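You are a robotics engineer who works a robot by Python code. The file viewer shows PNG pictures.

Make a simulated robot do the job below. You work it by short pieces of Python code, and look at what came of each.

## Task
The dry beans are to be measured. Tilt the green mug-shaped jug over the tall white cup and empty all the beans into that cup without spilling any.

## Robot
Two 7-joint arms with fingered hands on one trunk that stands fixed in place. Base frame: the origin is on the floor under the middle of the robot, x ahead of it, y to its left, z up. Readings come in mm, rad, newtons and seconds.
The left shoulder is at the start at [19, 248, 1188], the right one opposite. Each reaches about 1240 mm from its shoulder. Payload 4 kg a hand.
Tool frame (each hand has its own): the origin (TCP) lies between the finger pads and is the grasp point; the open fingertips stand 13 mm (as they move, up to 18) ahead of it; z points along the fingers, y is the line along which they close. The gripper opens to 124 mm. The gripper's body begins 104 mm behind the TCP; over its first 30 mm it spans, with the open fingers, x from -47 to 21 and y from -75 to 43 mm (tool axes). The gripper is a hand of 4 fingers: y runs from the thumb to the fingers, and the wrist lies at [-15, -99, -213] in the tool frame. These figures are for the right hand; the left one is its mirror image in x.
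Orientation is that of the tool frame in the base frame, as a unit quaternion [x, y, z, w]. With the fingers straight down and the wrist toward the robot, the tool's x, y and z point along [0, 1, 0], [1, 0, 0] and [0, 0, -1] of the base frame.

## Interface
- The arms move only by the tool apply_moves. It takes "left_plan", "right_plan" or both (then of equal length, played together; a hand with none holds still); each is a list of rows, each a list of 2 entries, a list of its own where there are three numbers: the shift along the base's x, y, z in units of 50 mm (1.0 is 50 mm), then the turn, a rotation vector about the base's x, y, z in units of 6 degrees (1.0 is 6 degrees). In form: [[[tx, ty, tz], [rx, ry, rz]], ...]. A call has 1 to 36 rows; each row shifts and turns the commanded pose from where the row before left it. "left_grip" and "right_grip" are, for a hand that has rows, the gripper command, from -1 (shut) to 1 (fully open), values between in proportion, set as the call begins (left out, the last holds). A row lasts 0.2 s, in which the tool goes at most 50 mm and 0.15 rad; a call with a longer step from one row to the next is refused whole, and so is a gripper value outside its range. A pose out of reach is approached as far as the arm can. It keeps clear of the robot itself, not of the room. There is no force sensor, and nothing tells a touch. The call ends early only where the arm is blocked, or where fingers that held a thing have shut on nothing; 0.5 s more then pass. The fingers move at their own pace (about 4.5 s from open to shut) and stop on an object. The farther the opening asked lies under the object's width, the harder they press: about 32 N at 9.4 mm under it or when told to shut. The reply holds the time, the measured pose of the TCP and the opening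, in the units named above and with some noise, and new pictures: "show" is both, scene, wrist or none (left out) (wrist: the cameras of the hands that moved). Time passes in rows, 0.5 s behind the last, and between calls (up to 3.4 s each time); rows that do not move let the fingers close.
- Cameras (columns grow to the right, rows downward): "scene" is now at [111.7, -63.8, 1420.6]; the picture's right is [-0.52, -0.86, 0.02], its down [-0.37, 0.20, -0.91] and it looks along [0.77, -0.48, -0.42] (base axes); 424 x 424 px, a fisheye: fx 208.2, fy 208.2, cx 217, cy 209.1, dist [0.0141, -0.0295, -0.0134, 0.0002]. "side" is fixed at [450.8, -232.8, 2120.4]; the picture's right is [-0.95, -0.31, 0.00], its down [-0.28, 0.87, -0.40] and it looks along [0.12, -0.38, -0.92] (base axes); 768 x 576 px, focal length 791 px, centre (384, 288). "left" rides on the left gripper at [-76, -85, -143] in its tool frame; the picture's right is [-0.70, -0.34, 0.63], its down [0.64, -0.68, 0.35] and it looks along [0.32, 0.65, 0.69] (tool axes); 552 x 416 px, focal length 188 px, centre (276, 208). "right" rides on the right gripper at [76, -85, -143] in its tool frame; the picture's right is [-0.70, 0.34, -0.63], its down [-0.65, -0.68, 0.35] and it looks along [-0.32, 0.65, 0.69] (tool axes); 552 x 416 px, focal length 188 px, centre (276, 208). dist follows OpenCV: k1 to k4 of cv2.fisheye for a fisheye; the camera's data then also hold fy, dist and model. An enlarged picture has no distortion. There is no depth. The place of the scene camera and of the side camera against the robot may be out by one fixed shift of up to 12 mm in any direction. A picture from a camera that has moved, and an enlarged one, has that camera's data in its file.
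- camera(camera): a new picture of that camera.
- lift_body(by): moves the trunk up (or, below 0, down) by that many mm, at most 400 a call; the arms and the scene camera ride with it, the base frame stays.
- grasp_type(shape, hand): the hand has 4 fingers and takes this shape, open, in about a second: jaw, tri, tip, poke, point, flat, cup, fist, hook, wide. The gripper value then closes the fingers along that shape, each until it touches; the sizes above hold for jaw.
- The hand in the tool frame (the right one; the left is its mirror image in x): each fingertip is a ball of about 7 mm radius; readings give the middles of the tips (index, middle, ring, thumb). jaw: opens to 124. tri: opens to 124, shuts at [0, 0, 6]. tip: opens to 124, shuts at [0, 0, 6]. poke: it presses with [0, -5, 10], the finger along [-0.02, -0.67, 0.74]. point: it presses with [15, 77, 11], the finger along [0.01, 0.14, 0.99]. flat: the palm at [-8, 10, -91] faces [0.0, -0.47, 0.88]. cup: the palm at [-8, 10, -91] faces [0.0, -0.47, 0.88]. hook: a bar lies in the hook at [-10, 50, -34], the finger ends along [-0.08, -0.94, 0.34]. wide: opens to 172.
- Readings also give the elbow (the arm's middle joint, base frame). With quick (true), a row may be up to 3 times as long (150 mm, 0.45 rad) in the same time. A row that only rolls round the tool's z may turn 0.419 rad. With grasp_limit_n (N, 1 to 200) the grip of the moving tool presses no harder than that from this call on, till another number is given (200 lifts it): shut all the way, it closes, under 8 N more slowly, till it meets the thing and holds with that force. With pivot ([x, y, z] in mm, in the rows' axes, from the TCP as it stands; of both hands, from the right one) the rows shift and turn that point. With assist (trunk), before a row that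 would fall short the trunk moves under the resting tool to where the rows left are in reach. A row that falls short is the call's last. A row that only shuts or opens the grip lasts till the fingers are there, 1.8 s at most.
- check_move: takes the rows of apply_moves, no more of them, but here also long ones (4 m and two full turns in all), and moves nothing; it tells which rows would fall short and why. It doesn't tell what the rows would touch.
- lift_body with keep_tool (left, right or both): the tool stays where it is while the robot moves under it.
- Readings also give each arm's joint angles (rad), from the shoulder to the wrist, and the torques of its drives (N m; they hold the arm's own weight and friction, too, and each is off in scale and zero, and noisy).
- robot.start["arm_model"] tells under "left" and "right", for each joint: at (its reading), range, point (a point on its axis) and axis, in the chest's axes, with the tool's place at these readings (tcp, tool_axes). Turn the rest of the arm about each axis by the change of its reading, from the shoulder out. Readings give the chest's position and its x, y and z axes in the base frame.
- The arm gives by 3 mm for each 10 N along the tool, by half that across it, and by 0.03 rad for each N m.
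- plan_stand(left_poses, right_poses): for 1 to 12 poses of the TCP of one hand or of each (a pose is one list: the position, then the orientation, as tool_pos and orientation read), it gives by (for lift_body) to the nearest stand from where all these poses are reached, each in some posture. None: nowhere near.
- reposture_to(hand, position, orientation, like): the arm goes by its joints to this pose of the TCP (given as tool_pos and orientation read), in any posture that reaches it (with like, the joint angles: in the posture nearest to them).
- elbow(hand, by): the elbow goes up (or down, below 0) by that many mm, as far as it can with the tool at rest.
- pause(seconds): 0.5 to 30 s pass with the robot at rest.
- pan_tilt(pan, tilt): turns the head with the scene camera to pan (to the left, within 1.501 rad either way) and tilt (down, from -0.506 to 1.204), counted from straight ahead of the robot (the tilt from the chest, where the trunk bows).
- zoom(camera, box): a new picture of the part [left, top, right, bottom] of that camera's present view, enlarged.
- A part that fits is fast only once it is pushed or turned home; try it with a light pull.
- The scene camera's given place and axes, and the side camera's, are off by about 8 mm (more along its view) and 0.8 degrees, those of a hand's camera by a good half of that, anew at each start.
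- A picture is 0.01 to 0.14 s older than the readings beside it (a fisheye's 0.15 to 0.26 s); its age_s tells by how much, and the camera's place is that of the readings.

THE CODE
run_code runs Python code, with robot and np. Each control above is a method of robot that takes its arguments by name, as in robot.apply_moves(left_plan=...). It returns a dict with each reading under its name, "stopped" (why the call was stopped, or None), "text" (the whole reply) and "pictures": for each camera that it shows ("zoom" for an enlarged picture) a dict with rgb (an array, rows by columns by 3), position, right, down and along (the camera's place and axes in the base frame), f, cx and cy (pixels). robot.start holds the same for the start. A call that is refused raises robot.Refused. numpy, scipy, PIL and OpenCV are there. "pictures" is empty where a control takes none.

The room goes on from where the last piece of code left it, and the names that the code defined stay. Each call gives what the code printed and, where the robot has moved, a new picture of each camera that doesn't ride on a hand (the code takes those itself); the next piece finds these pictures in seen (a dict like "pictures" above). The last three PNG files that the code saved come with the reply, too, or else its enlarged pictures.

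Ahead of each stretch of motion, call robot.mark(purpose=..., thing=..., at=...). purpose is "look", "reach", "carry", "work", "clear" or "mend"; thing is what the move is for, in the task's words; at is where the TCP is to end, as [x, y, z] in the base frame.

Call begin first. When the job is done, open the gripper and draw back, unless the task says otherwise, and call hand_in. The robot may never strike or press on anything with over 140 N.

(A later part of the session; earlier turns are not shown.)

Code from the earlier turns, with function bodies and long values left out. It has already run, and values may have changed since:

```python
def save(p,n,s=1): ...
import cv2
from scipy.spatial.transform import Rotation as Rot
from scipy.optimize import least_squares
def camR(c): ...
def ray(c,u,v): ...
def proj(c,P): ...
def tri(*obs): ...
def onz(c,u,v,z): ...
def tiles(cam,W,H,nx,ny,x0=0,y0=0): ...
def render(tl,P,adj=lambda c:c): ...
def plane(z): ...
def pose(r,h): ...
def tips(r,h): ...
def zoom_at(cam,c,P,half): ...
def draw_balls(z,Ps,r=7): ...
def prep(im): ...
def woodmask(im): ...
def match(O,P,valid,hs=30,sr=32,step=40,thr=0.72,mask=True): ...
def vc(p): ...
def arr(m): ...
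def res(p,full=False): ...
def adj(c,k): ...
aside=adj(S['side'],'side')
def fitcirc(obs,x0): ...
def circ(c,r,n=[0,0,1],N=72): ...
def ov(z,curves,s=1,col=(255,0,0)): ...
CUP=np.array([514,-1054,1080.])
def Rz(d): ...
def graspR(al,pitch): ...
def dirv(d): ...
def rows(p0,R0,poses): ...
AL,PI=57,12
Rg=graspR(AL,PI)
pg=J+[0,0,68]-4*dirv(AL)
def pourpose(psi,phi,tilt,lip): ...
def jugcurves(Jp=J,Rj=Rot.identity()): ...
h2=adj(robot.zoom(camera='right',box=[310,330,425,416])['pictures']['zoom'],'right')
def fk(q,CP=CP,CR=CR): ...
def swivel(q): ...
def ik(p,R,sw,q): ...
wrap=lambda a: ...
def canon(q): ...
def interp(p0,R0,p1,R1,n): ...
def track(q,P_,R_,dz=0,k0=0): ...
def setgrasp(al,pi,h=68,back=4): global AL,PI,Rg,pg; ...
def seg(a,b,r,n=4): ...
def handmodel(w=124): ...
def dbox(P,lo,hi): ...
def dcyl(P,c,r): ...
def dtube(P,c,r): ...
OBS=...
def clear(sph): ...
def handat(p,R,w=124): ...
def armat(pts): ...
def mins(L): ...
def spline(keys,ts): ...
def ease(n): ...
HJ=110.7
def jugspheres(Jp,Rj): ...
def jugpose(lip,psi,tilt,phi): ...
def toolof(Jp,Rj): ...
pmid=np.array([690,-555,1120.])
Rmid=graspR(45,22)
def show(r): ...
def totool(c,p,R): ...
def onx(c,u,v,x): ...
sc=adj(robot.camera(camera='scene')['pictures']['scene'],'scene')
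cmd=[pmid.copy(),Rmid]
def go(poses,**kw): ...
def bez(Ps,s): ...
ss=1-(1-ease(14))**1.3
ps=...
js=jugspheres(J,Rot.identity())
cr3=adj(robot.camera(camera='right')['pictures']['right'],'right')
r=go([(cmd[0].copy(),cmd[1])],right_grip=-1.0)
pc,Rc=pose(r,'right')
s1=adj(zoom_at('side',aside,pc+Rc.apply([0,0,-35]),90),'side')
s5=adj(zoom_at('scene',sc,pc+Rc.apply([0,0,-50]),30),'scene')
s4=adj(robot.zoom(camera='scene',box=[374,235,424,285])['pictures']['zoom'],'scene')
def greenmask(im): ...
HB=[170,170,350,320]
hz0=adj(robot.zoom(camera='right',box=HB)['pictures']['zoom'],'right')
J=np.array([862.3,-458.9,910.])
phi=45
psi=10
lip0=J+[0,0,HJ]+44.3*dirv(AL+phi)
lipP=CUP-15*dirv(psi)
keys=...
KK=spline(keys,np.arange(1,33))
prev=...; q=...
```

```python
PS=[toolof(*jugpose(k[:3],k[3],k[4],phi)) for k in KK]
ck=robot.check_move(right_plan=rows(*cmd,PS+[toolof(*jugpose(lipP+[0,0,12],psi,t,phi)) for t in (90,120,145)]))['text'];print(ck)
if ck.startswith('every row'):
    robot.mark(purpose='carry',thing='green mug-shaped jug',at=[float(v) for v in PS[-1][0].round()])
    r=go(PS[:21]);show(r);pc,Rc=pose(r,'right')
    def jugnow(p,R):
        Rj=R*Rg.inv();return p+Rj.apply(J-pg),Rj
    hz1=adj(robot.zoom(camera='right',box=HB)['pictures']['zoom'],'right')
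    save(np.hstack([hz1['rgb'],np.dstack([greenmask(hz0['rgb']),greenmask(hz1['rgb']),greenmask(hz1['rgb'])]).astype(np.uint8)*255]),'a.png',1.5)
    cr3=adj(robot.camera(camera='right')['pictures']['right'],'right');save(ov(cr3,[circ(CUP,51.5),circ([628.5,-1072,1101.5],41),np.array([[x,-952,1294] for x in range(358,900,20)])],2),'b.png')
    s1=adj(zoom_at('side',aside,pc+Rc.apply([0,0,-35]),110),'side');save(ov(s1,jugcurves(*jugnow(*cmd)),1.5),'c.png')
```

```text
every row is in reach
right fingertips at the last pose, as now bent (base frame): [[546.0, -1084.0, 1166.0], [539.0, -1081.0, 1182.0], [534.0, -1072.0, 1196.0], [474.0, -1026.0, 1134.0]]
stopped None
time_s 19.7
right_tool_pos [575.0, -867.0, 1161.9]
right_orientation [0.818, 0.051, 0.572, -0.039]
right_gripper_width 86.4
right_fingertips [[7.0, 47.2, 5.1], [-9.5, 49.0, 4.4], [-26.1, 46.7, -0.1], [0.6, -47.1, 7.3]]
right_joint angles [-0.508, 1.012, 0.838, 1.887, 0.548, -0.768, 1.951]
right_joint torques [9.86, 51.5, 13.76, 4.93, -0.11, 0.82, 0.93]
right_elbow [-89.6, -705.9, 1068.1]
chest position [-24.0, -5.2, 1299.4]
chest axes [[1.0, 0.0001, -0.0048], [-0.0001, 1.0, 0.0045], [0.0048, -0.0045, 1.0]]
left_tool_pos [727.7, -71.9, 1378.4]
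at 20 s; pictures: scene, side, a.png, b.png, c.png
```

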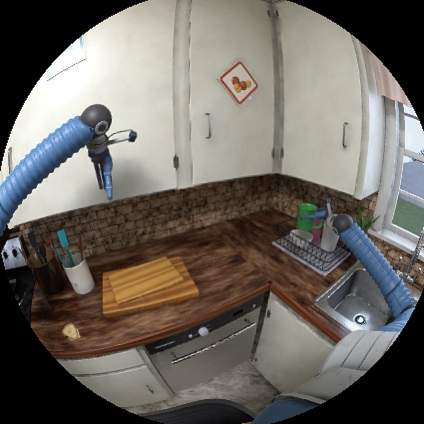

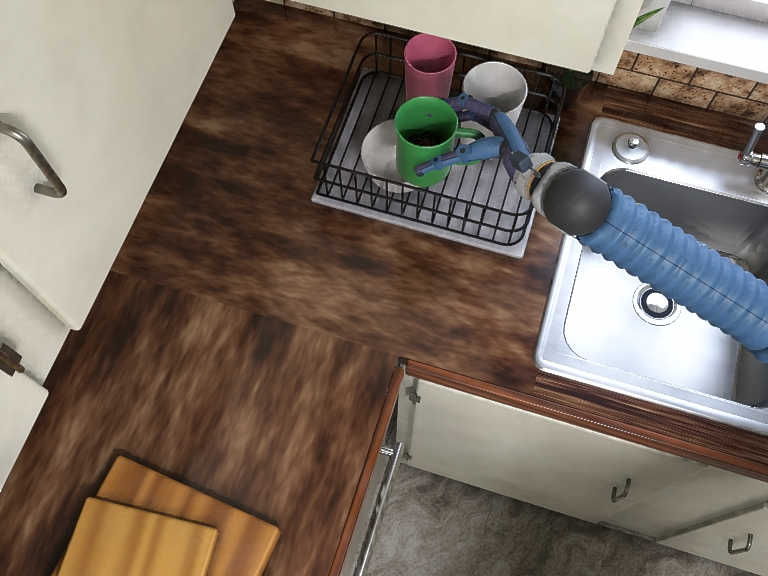

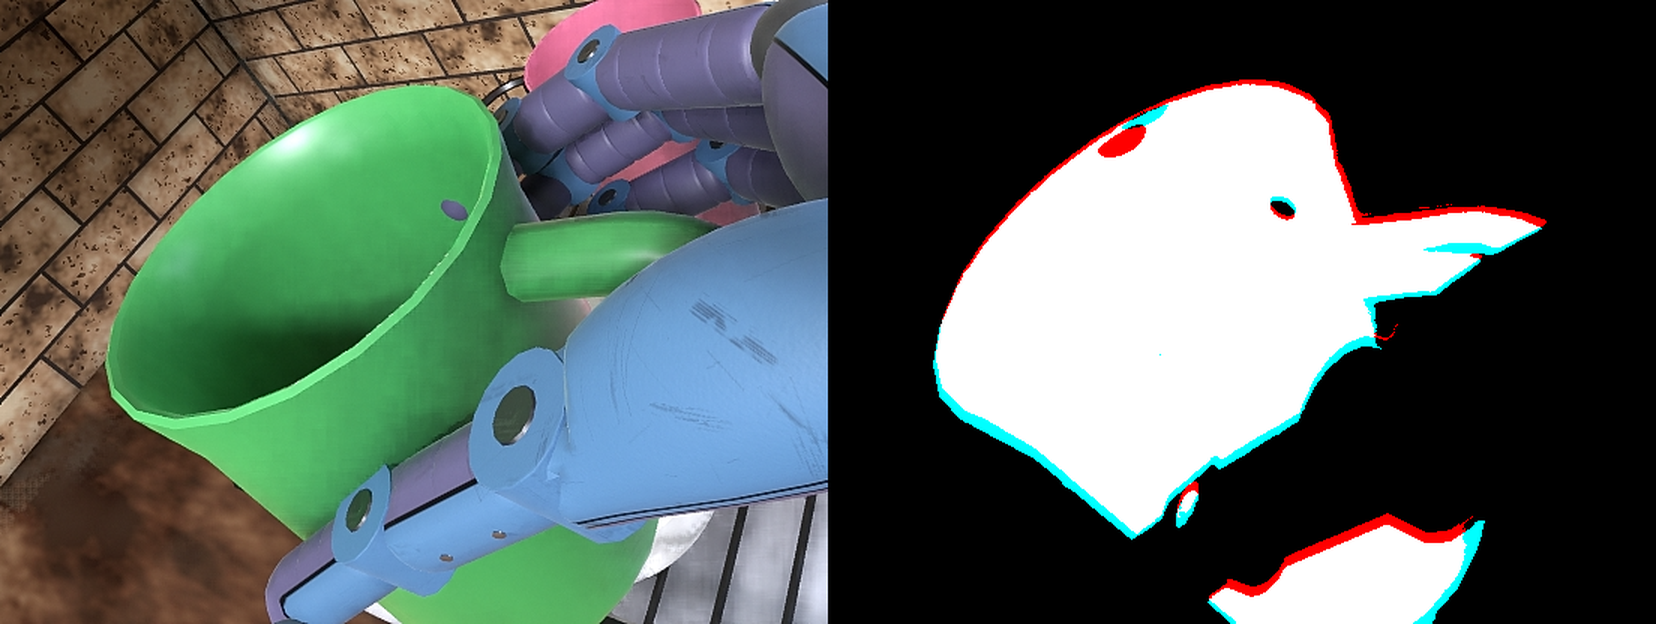

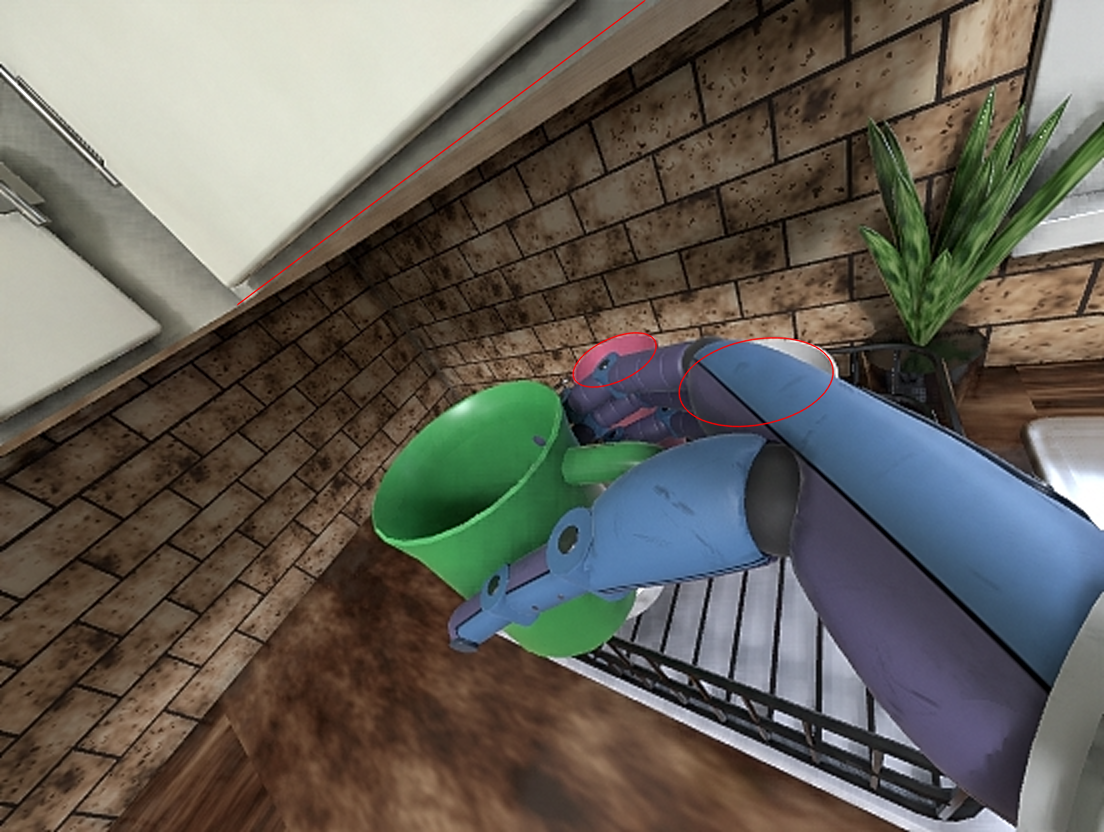

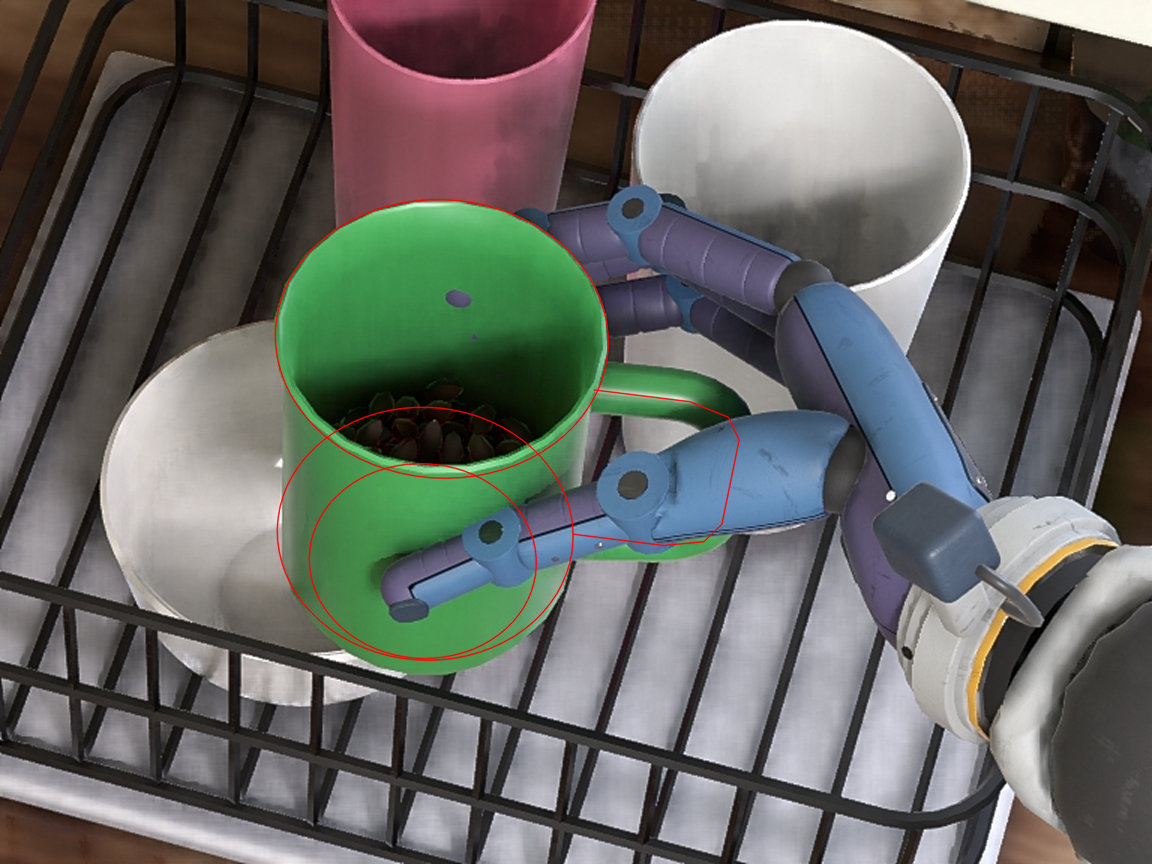

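```python
lf=tri((cr3,947/2,250/2),(h2,416/1.5,590/1.5));print('leaf',lf)
keys2=[[21,610,-835,1205,52,0],[22,603,-842,1205,50.5,1.5],[28,513,-960,1191,30,24],[32,491,-1033,1158,15,43],[34,*(lipP+[-8,0,62]),psi,50]]
K2=spline(keys2,np.arange(22,35));PS2=[toolof(*jugpose(k[:3],k[3],k[4],phi)) for k in K2]
def sim(K,q):
    prev=tuple(cmd);L=[]
    for i,k in enumerate(K):
        jp=jugpose(k[:3],k[3],k[4],phi);P_,R_=toolof(*jp);q=track(q,P_,R_)
        c=clear(np.vstack([handat(P_,R_,85),armat(fk(q)[2]),jugspheres(*jp)]));L.append(c)
        print(i+1,round(k[4]),P_.round(),round(np.linalg.norm(P_-prev[0])),round((R_*prev[1].inv()).magnitude(),3),fk(q)[2][3].round(),{a:int(b) for a,b in c.items() if b<50});prev=(P_,R_)
    return mins(L)
m=sim(K2,np.array(r['right_joint angles']))
if min(m.values())>=16 and (lf[0][1]<-1150 or lf[0][2]<1040):
    r=go(PS2);show(r);pc,Rc=pose(r,'right')
    cur=[circ(CUP,51.5),jugcurves(*jugnow(*cmd))[0]]
    cr3=adj(robot.camera(camera='right')['pictures']['right'],'right');save(ov(cr3,cur,2),'a.png')
    s1=adj(zoom_at('side',aside,CUP+[-30,0,20],100),'side');save(ov(s1,cur,1.5),'b.png')
    s5=adj(zoom_at('scene',sc,CUP+[-30,0,60],35),'scene');save(ov(s5,cur,2),'c.png')
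```

```text
leaf (array([  396.186, -1169.853,  1093.347]), array([1.178, 1.178]))
1 2 [ 568. -875. 1164.] 11 0.037 [ -91. -704. 1068.] {}
2 4 [ 554. -887. 1165.] 19 0.059 [ -97. -702. 1067.] {}
3 7 [ 535. -905. 1167.] 26 0.078 [-105. -700. 1067.] {}
4 11 [ 513. -925. 1168.] 30 0.092 [-114. -698. 1068.] {'cup': 40}
5 15 [ 491. -946. 1169.] 30 0.1 [-120. -698. 1072.] {'cabR': 43, 'cup': 27}
6 20 [ 472. -967. 1170.] 28 0.103 [-124. -700. 1078.] {'cabR': 38, 'cup': 21}
7 24 [ 458. -985. 1171.] 23 0.1 [-124. -704. 1086.] {'cabR': 32, 'cup': 19}
8 29 [  447. -1001.  1170.] 19 0.104 [-121. -710. 1097.] {'cabR': 30, 'cup': 21}
9 34 [  438. -1017.  1167.] 19 0.112 [-115. -717. 1110.] {'cabR': 27, 'cup': 22}
10 39 [  431. -1031.  1163.] 16 0.11 [-108. -725. 1125.] {'cabR': 26, 'rack': 48, 'cup': 28}
11 43 [  428. -1044.  1159.] 13 0.096 [ -97. -733. 1140.] {'cabR': 26, 'rack': 46, 'cup': 31}
12 47 [  428. -1054.  1155.] 11 0.08 [ -86. -740. 1155.] {'cabR': 27, 'rack': 43, 'cup': 31, 'tap': 45}
13 50 [  428. -1062.  1150.] 9 0.07 [ -76. -745. 1168.] {'cabR': 30, 'rack': 40, 'cup': 30, 'plant': 48, 'tap': 42}
stopped None
time_s 22.8
right_tool_pos [428.2, -1063.1, 1150.9]
right_orientation [0.923, -0.111, 0.191, 0.315]
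right_gripper_width 85.2
right_fingertips [[7.7, 48.2, 5.0], [-8.2, 47.4, 5.3], [-25.0, 44.9, 0.4], [-0.7, -46.8, 7.3]]
right_joint angles [-0.717, 1.199, 0.923, 1.73, 0.033, -1.459, 1.784]
right_joint torques [9.29, 48.19, 15.23, 2.74, -0.77, -0.17, 0.71]
right_elbow [-79.7, -745.0, 1163.2]
chest position [-25.8, -6.8, 1296.6]
chest axes [[1.0, -0.0001, -0.0053], [0.0002, 1.0, 0.005], [0.0053, -0.005, 1.0]]
left_tool_pos [727.8, -72.3, 1378.5]
at 23 s; pictures: scene, side, a.png, b.png, c.png
```

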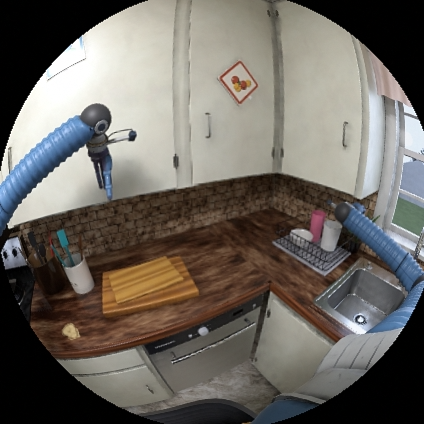

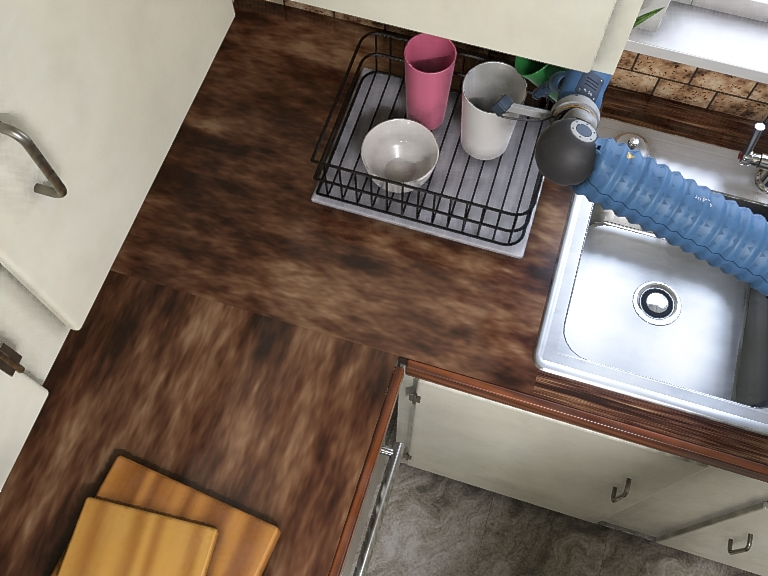

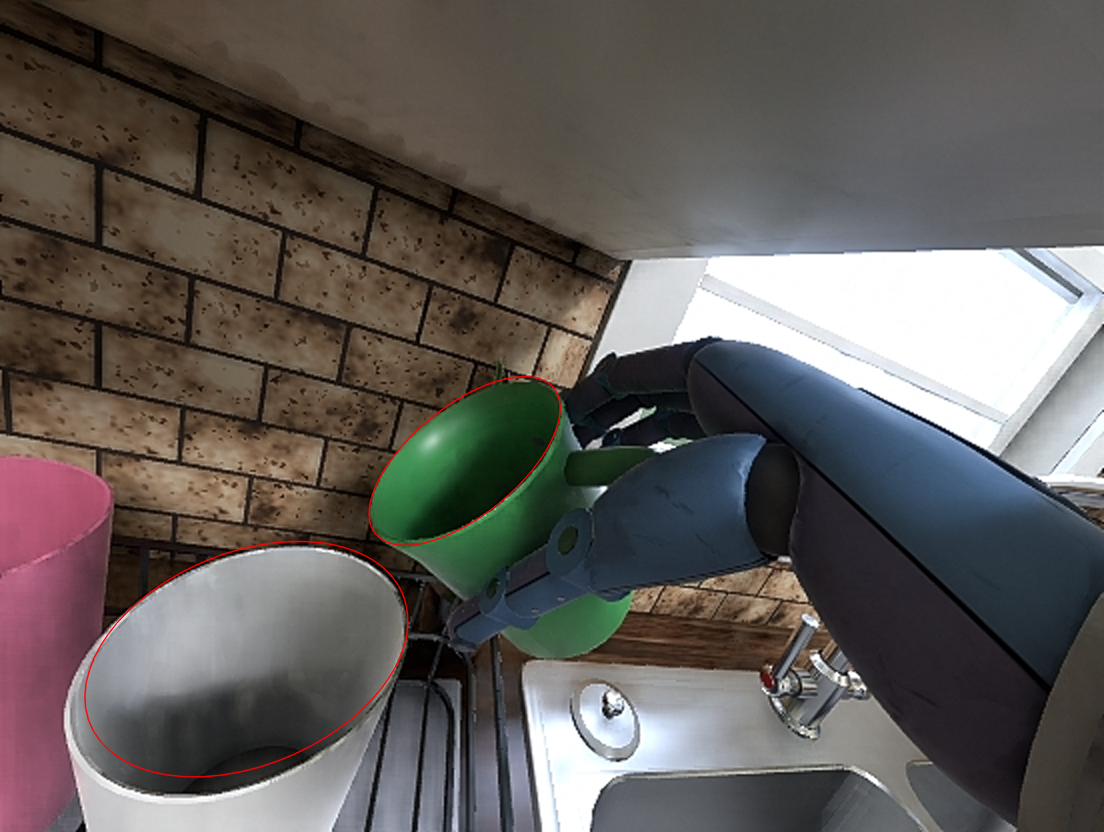

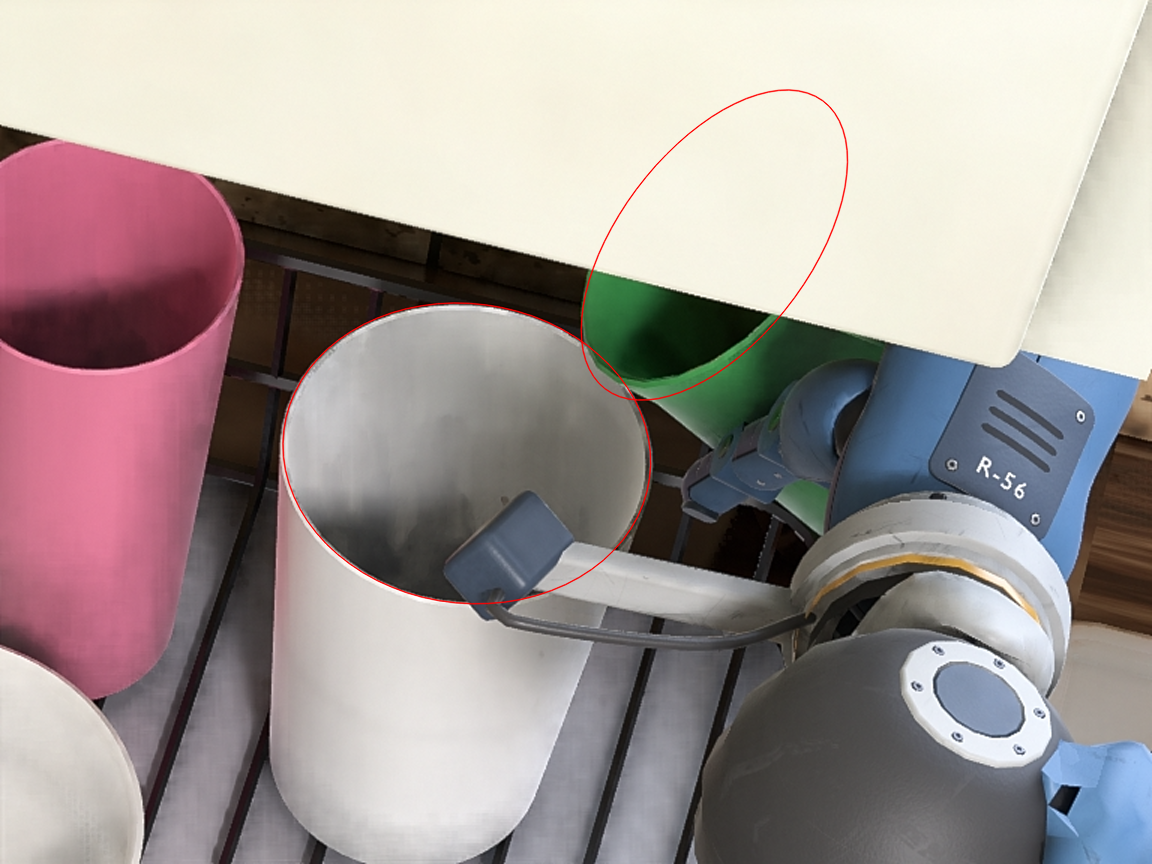

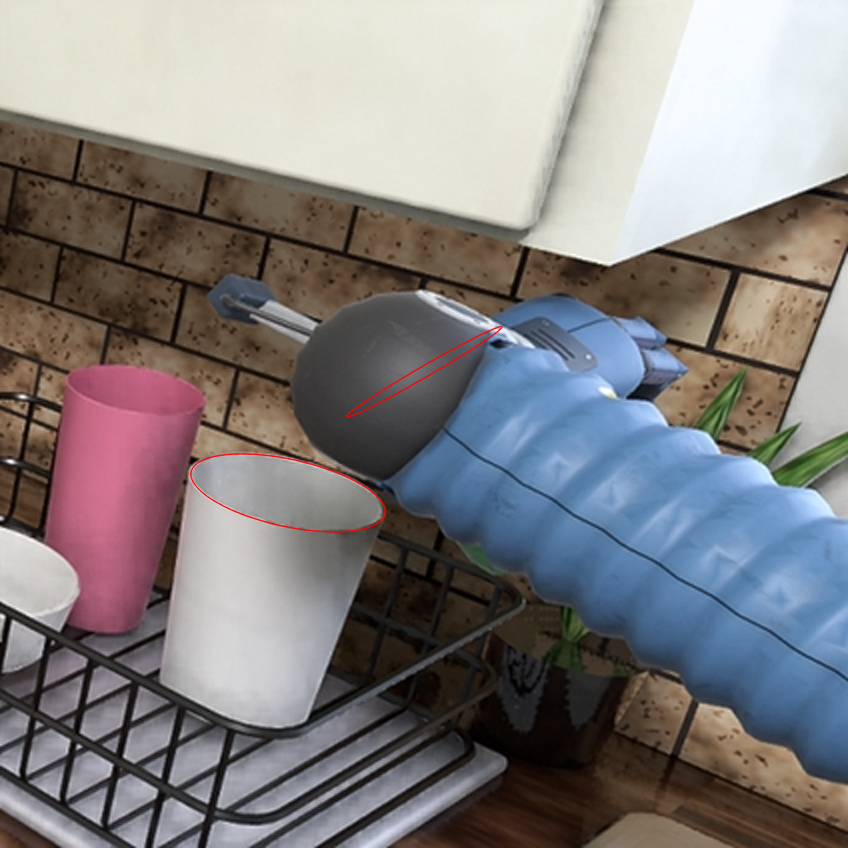

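```python
def fitrim(c,s,pts,r,x0):
    f=lambda x:[np.linalg.norm(onz(c,u/s,v/s,x[2])[:2]-x[:2])-r for u,v in pts]
    o=least_squares(f,x0);return o.x,o.fun
cp,e=fitrim(cr3,2,[(65,722),(82,660),(130,605),(200,565),(308,545),(375,562),(408,620),(385,690),(330,748),(260,788),(185,801),(100,782)],51.5,CUP);print(cp,e)
hz2=adj(robot.zoom(camera='right',box=[20,255,230,413])['pictures']['zoom'],'right');save(ov(hz2,[circ(cp,51.5)],2),'a.png')
hz1=adj(robot.zoom(camera='right',box=[170,180,370,331])['pictures']['zoom'],'right');Jp,Rj=jugnow(*cmd)
save(ov(hz1,jugcurves(Jp,Rj)+[Jp+Rj.apply(circ([0,0,70],42.5))],2),'b.png')
print(cmd[0],pc,np.degrees((Rc*cmd[1].inv()).as_rotvec()),hz1['position'],hz2['position'],cr3['position'])
```

```text
[  513.389 -1046.718  1084.492] [-0.08  -0.211 -0.011 -0.499 -0.355  1.495 -0.382 -1.205 -0.282  0.82   0.322  0.287]
[  428.431 -1061.672  1150.321] [  428.2 -1063.1  1150.9] [ 0.086 -0.248  0.141] [ 480.259 -919.817 1243.317] [ 480.259 -919.817 1243.317] [ 479.75  -919.405 1243.125]
at 23 s; pictures: a.png, b.png
```

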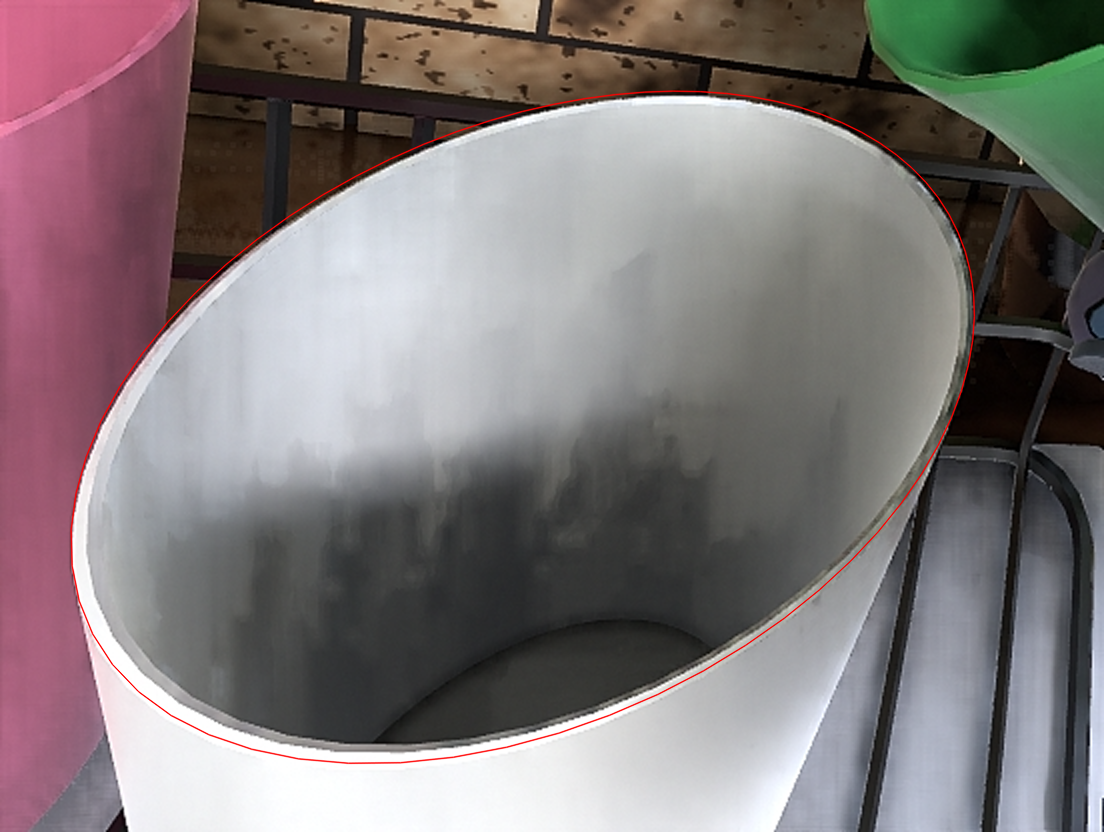

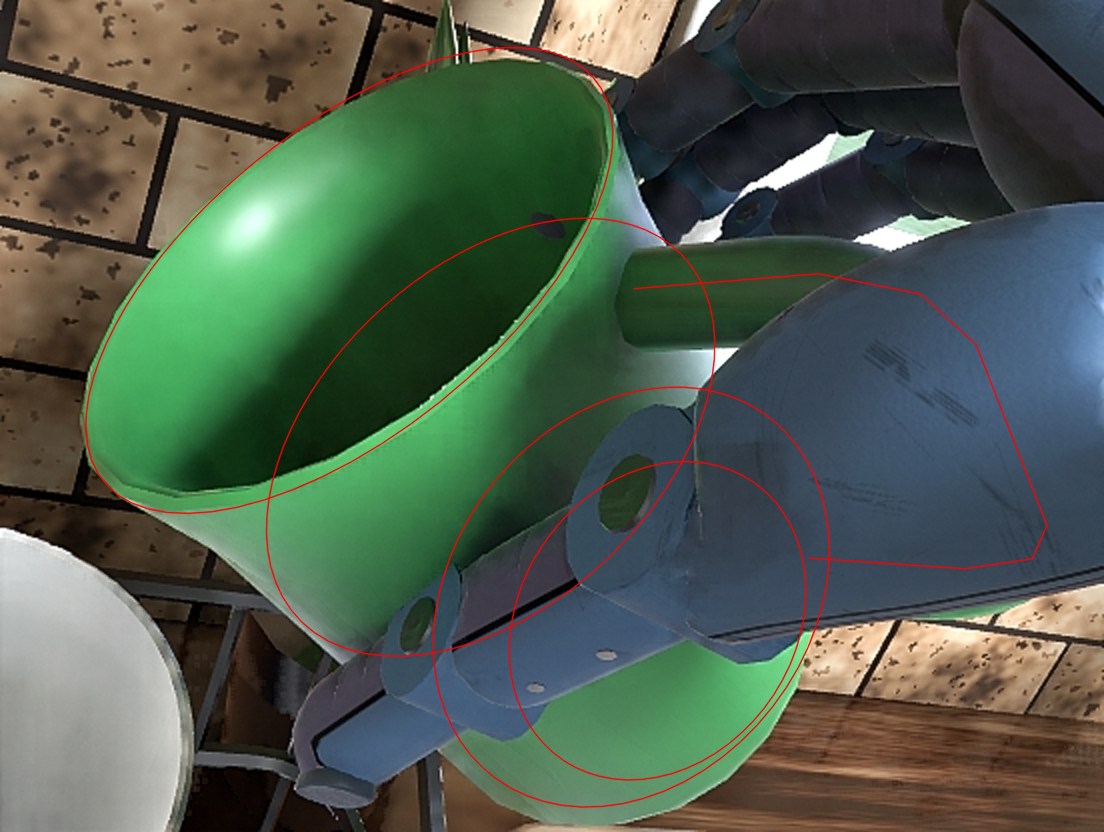

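```python
cpts=[(73,545),(110,405),(200,282),(350,183),(500,120),(680,96),(830,123),(930,195),(972,310),(940,440),(850,555),(700,665),(550,725),(370,752),(230,730),(110,650)]
for rr in (50.5,51,51.5): cp,e=fitrim(hz2,2,cpts,rr,CUP);print(rr,cp,abs(e).max())
print('side',fitrim(s1,1.5,[(283,440),(460,304),(651,465),(480,602),(340,345),(590,348),(600,563),(335,552)],51,CUP))
rim=[(82,418),(100,345),(155,265),(240,183),(350,105),(430,73),(520,58),(575,68),(612,112),(605,195),(560,280),(490,355),(400,425),(290,480),(180,497),(115,484)]
sil=[(205,546),(340,662),(632,175),(665,238)];bot=[(560,824),(720,770),(800,670),(470,785)]
def jf(x):
    R=Rot.from_rotvec(Rj.apply([x[3],x[4],0])/57.3)*Rj;c=Jp+Rj.apply([0,0,HJ])+x[:3];u=R.apply([0,0,1]);out=[]
    def rad(uv,h):
        o,d=ray(hz1,uv[0]/2,uv[1]/2);cc=c-u*(HJ-h);return np.linalg.norm(o+d*((cc-o)@u)/(d@u)-cc)
    out+=[rad(uv,HJ)-44.3 for uv in rim]
    for uv in sil:
        o,d=ray(hz1,uv[0]/2,uv[1]/2);n=np.cross(d,u);out.append(2*(abs((o-c)@n)/np.linalg.norm(n)-42.5))
    out+=[min(rad(uv,h)-r_ for h,r_ in((15,42.5),(7,40.5),(0,34))) for uv in bot]
    return out
o=least_squares(jf,np.zeros(5));print(o.x,o.fun.round(1))
print('axis',Rj.apply([0,0,1]),(Rot.from_rotvec(Rj.apply([o.x[3],o.x[4],0])/57.3)*Rj).apply([0,0,1]))
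im=dict(s1);im['rgb']=draw_balls(s1,tips(r,'right')[3:]);save(ov(im,[jugcurves(Jp+o.x[:3],Rj)[0]],1.5),'a.png')
```

```text
50.5 [  513.439 -1045.671  1085.635] 1.0234059928769952
51 [  513.768 -1046.917  1084.073] 1.0335387265426377
51.5 [  514.096 -1048.163  1082.512] 1.043671457896096
side (array([  513.419, -1050.731,  1083.795]), array([ 0.595,  0.177,  0.145, -0.519, -0.882,  0.159, -0.027,  0.321]))
[-0.694 -2.136 -0.946  2.117  1.071] [ 0.5  0.7 -0.4 -1.4  0.7  0.1  0.2  0.6  0.2 -0.1  0.3  0.   0.1  0.  -0.5  0.2  0.6 -0.6  0.1 -0.2  0.5 -0.9 -0.1  0.3]
axis [0.754 0.133 0.643] [0.732 0.114 0.672]
at 23 s; pictures: a.png
```

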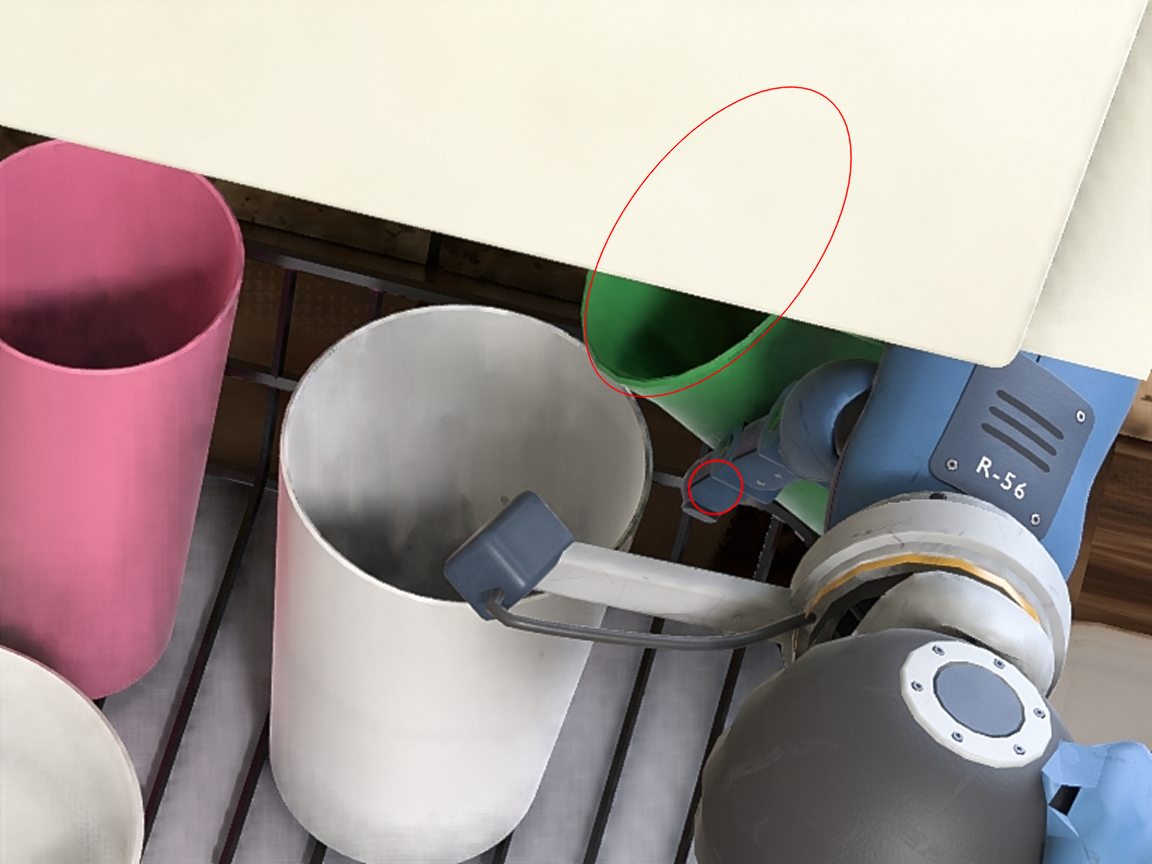

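```python
CUP0=CUP.copy();CUP=np.array([513,-1049,1083.5])
dJ=Rj.inv().apply(o.x[:3]);J1=J.copy();J=J+dJ;print(dJ)
prof=[[50,-24,57,-5],[65,-19,33,-1],[80,-16,18,0],[90,-16,11.5,0],[100,-16,7.5,0],[110,-17,5,0],[145,-24,3,0]]
def pourK(ts):
    return np.array([[*(CUP+a*dirv(psi)+l*dirv(psi+90)+[0,0,h]),psi,t] for t,(a,h,l) in zip(ts,spline(prof,ts))])
def poses(K): return [toolof(*jugpose(k[:3],k[3],k[4],phi)) for k in K]
ts=50+32*ease(10)
m=sim(pourK(np.r_[ts,np.arange(86,146,5)]),np.array(r['right_joint angles']));print(m)
def look():
    global cr3,s1,s5
    cur=[circ(CUP,51),jugcurves(*jugnow(*cmd))[0]]
    cr3=adj(robot.zoom(camera='right',box=[70,160,370,386])['pictures']['zoom'],'right');save(ov(cr3,cur,2),'a.png')
    s1=adj(zoom_at('side',aside,CUP+[-10,0,-20],110),'side');save(ov(s1,[],1.5),'b.png')
    s5=adj(zoom_at('scene',sc,CUP+[-10,0,0],35),'scene');save(ov(s5,[],2),'c.png')
if m['cup']>=5:
    robot.mark(purpose='work',thing='empty the beans from the green mug-shaped jug into the tall white cup',at=[float(v) for v in poses(pourK([138]))[0][0].round()])
    r=go(poses(pourK(ts)));show(r);look()
```

```text
[ 1.967  0.254 -1.416]
1 52 [  429. -1060.  1148.] 2 0.028 [ -74. -747. 1172.] {'cabR': 32, 'rack': 38, 'cup': 26, 'plant': 47, 'tap': 42}
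2 54 [  430. -1059.  1147.] 3 0.045 [ -70. -749. 1178.] {'cabR': 33, 'rack': 38, 'cup': 24, 'plant': 48, 'tap': 42}
3 58 [  432. -1058.  1144.] 3 0.06 [ -65. -752. 1186.] {'cabR': 35, 'rack': 37, 'cup': 21, 'plant': 49, 'tap': 43}
4 62 [  435. -1056.  1142.] 3 0.07 [ -59. -755. 1196.] {'cabR': 37, 'rack': 37, 'cup': 19, 'tap': 44}
5 66 [  437. -1055.  1141.] 3 0.076 [ -51. -758. 1207.] {'cabR': 38, 'rack': 38, 'cup': 16, 'tap': 45}
6 70 [  441. -1054.  1141.] 3 0.076 [ -42. -760. 1217.] {'cabR': 40, 'rack': 40, 'cup': 15, 'tap': 43}
7 74 [  444. -1053.  1140.] 3 0.07 [ -34. -763. 1226.] {'cabR': 42, 'rack': 43, 'cup': 14, 'tap': 41}
8 78 [  446. -1053.  1140.] 3 0.06 [ -27. -764. 1234.] {'cabR': 43, 'rack': 46, 'cup': 13, 'tap': 40}
9 80 [  448. -1052.  1140.] 2 0.045 [ -21. -765. 1240.] {'cabR': 44, 'rack': 48, 'cup': 12, 'tap': 40}
10 82 [  449. -1052.  1141.] 1 0.028 [ -18. -766. 1243.] {'cabR': 45, 'cup': 12, 'tap': 40}
11 86 [  452. -1052.  1141.] 3 0.07 [  -9. -767. 1252.] {'cabR': 45, 'cup': 12, 'tap': 39}
12 91 [  456. -1051.  1142.] 4 0.087 [   2. -768. 1261.] {'cabR': 44, 'cup': 12, 'tap': 38}
13 96 [  460. -1050.  1143.] 4 0.087 [  14. -769. 1271.] {'cabR': 43, 'cup': 13, 'tap': 37}
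14 101 [  465. -1049.  1144.] 5 0.087 [  26. -769. 1280.] {'cabR': 42, 'cup': 14, 'tap': 37}
15 106 [  469. -1049.  1146.] 4 0.087 [  37. -769. 1288.] {'cabR': 43, 'cup': 16, 'tap': 37}
16 111 [  473. -1048.  1147.] 5 0.087 [  49. -769. 1296.] {'cabR': 44, 'cup': 17, 'tap': 39}
17 116 [  478. -1047.  1148.] 5 0.087 [  60. -768. 1303.] {'cabR': 45, 'rack': 42, 'cup': 19, 'tap': 42}
18 121 [  482. -1046.  1149.] 5 0.087 [  71. -766. 1309.] {'cabR': 48, 'rack': 33, 'cup': 20, 'tap': 47}
19 126 [  487. -1046.  1149.] 4 0.087 [  82. -765. 1315.] {'rack': 23, 'cup': 21}
20 131 [  491. -1045.  1149.] 4 0.087 [  92. -763. 1320.] {'rack': 14, 'cup': 20}
21 136 [  495. -1044.  1149.] 4 0.087 [ 102. -761. 1324.] {'rack': 4, 'cup': 19}
22 141 [  499. -1043.  1148.] 4 0.087 [ 112. -759. 1328.] {'rack': -4, 'pink': 45, 'cup': 19}
{'cabF': 281, 'hdlF': 355, 'cabR': 32, 'hdlR': 94, 'counter': 118, 'rack': -4, 'pink': 45, 'cup': 12, 'plant': 47, 'board': 458, 'tap': 37}
stopped None
time_s 25.5
right_tool_pos [448.9, -1052.8, 1139.6]
right_orientation [0.923, -0.013, -0.066, 0.379]
right_gripper_width 84.9
right_fingertips [[8.3, 46.2, 5.1], [-8.2, 47.4, 5.3], [-24.8, 43.6, 1.0], [0.0, -48.2, 6.8]]
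right_joint angles [-0.791, 1.381, 0.798, 1.653, 0.003, -1.604, 1.461]
right_joint torques [12.79, 44.81, 15.04, -0.68, -0.92, -0.68, 0.81]
right_elbow [-26.5, -764.0, 1230.5]
chest position [-24.7, -7.6, 1300.1]
chest axes [[1.0, 0.0, -0.0054], [0.0001, 1.0, 0.005], [0.0054, -0.005, 1.0]]
left_tool_pos [727.7, -72.1, 1378.6]
at 26 s; pictures: scene, side, a.png, b.png, c.png
```

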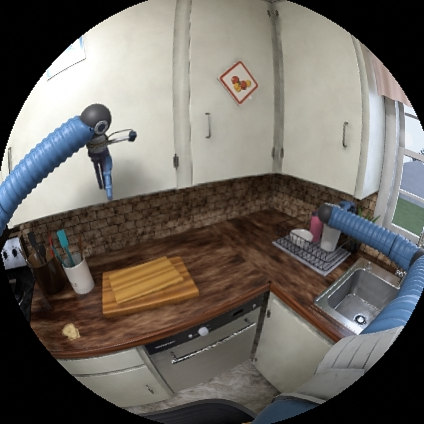

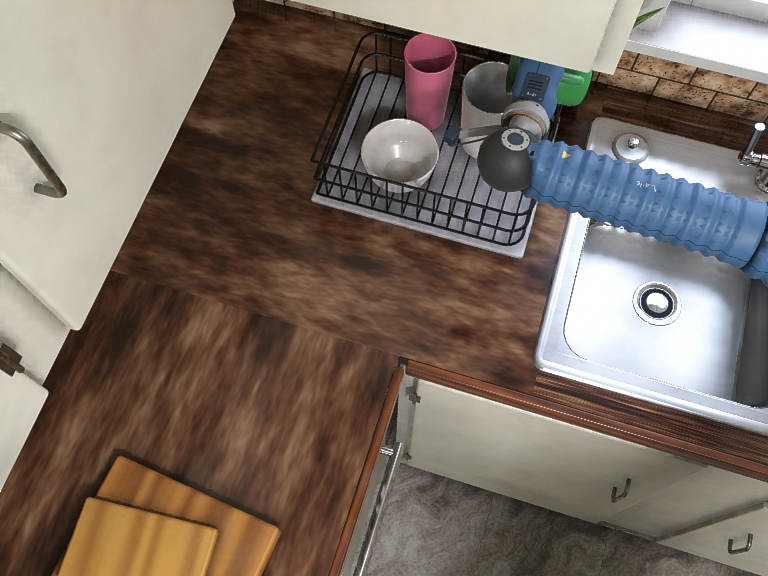

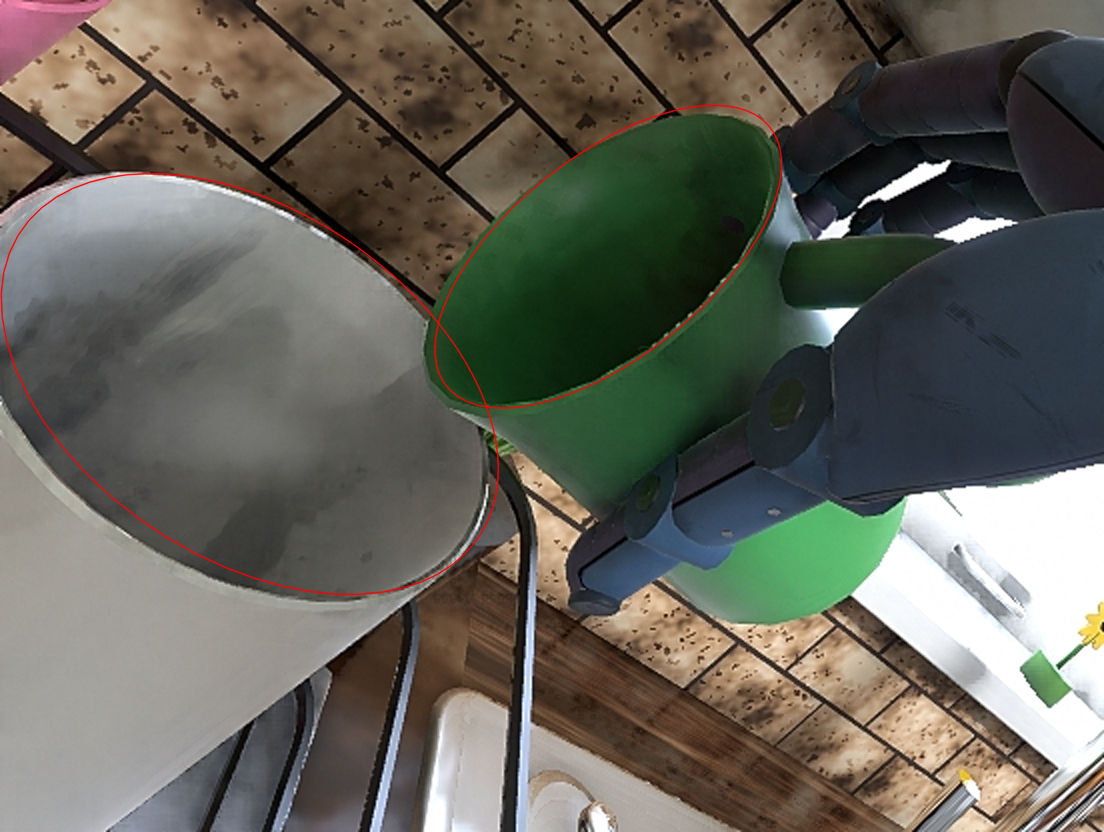

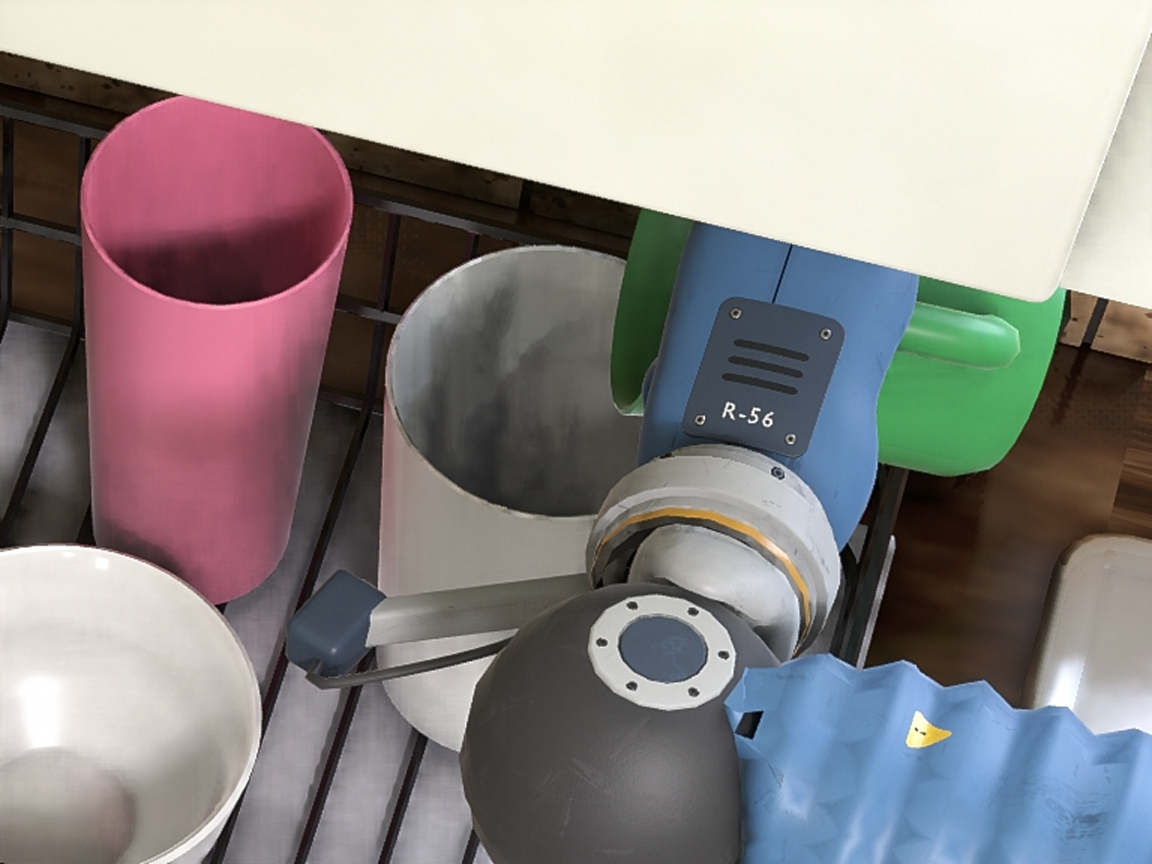

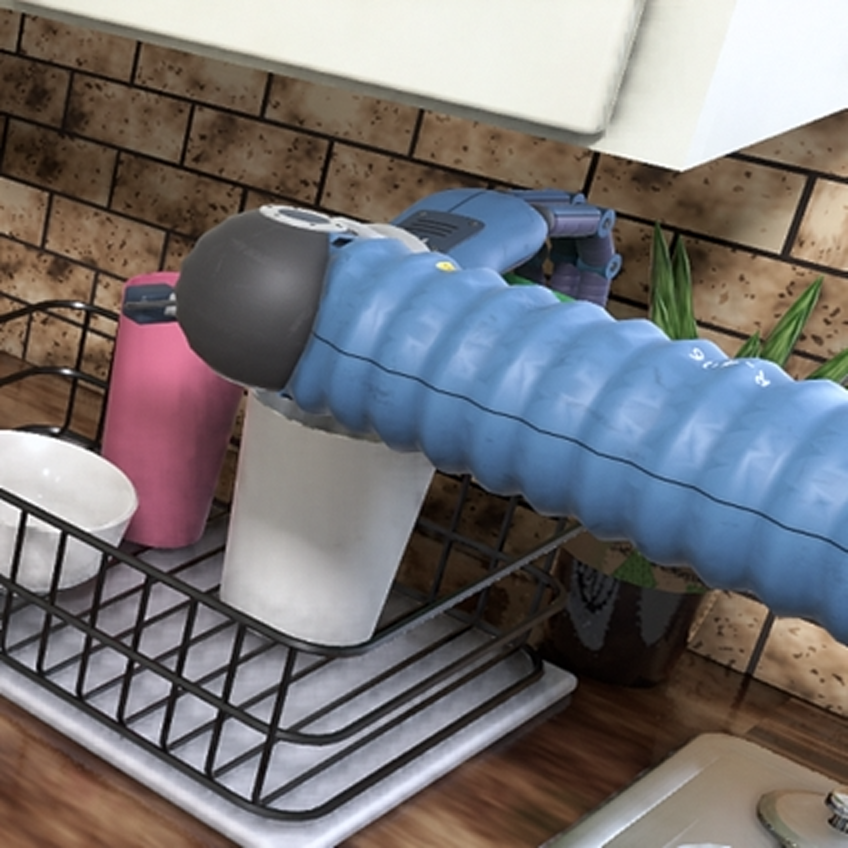

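```python
cpts=[(20,200),(120,172),(220,184),(320,228),(400,290),(488,470),(465,545),(400,592),(320,608),(200,585),(100,528),(20,450)]
cp,e=fitrim(cr3,2,cpts,51,CUP);print('cup',cp,e.round(1))
Jp,Rj=jugnow(*cmd);hz1=cr3
rim=[(424,355),(440,295),(480,235),(560,168),(620,133),(700,112),(750,120),(778,150),(775,205),(740,272),(680,335),(610,383),(540,408),(480,412),(440,393)]
sil=[(520,447),(590,516),(795,200),(810,238)];bot=[(765,623),(850,594),(900,525),(700,607)]
o=least_squares(jf,np.zeros(5));print(o.x,o.fun.round(1))
Rf=Rot.from_rotvec(Rj.apply([o.x[3],o.x[4],0])/57.3)*Rj;u=Rf.apply([0,0,1]);c=Jp+Rj.apply([0,0,HJ])+o.x[:3]
C=circ(c,44.3,u,720);lipn=C[C[:,2].argmin()];d=lipn-cp
print('tilt',np.degrees(np.arccos(u[2])),'az',np.degrees(np.arctan2(u[1],u[0])),'lip rel',d@dirv(psi),d@dirv(psi+90),d[2])
OBS['rack']=lambda P:np.minimum(dbox(P,[395,-868,900],[768,-856,1039]),dbox(P,[395,-1200,900],[410,-856,1039]))
OBS['bowl']=lambda P:dcyl(P,[636,-938,1004],64)
print(sim(pourK([110,125,135,140,145]),np.array(r['right_joint angles'])))
```

```text
cup [  515.571 -1045.339  1083.599] [-0.3 -0.6  0.   0.4  0.5 -0.4 -0.4 -0.4  0.3  0.5  0.2  0.1]
[ 0.283  1.5   -1.244  2.092  0.101] [-0.2 -0.3  0.5 -0.5  0.8  0.5  0.3  0.2 -0.3  0.1  0.4  0.6  0.  -0.2 -0.3 -1.6  0.4  0.1 -2.1  0.3  1.2  0.6 -0.1]
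tilt 79.90904312441924 az 10.11960664678971 lip rel -17.03208648750586 -1.5976685650070228 15.399694487834267
1 110 [  472. -1048.  1147.] 24 0.489 [  46. -769. 1294.] {'cabR': 44, 'cup': 17, 'tap': 38}
2 125 [  486. -1046.  1149.] 14 0.262 [  80. -765. 1316.] {'rack': 26, 'cup': 21}
3 135 [  494. -1044.  1149.] 9 0.175 [ 102. -761. 1327.] {'rack': 9, 'cup': 20, 'bowl': 44}
4 140 [  498. -1044.  1148.] 4 0.087 [ 112. -759. 1331.] {'rack': 1, 'pink': 47, 'cup': 19, 'bowl': 36}
5 145 [  502. -1043.  1147.] 4 0.087 [ 122. -757. 1335.] {'rack': -4, 'pink': 41, 'cup': 18, 'bowl': 29}
{'cabF': 281, 'hdlF': 355, 'cabR': 44, 'hdlR': 129, 'counter': 111, 'rack': -4, 'pink': 41, 'cup': 17, 'plant': 57, 'board': 455, 'tap': 38, 'bowl': 29}
at 26 s; pictures: none, as the robot has not moved
```

```python
CUP=CUP+[0.5,1.8,0.8]
ts=82+38*np.arange(1,37)/36
r=go(poses(pourK(ts)));show(r);look()
```

```text
stopped None
time_s 33.8
right_tool_pos [480.2, -1044.9, 1149.7]
right_orientation [0.832, 0.106, -0.359, 0.411]
right_gripper_width 86.4
right_fingertips [[8.4, 48.9, 4.6], [-8.8, 49.1, 4.6], [-26.2, 44.8, 0.1], [0.1, -46.9, 6.6]]
right_joint angles [-0.871, 1.609, 0.634, 1.532, 0.014, -1.686, 1.058]
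right_joint torques [18.41, 41.43, 14.04, -3.77, -0.67, -1.09, 0.76]
right_elbow [61.3, -766.7, 1304.2]
chest position [-24.3, -7.4, 1300.0]
chest axes [[1.0, 0.0, -0.0057], [0.0, 1.0, 0.0048], [0.0057, -0.0048, 1.0]]
left_tool_pos [727.6, -72.1, 1378.6]
at 35 s; pictures: scene, side, a.png, b.png, c.png
```

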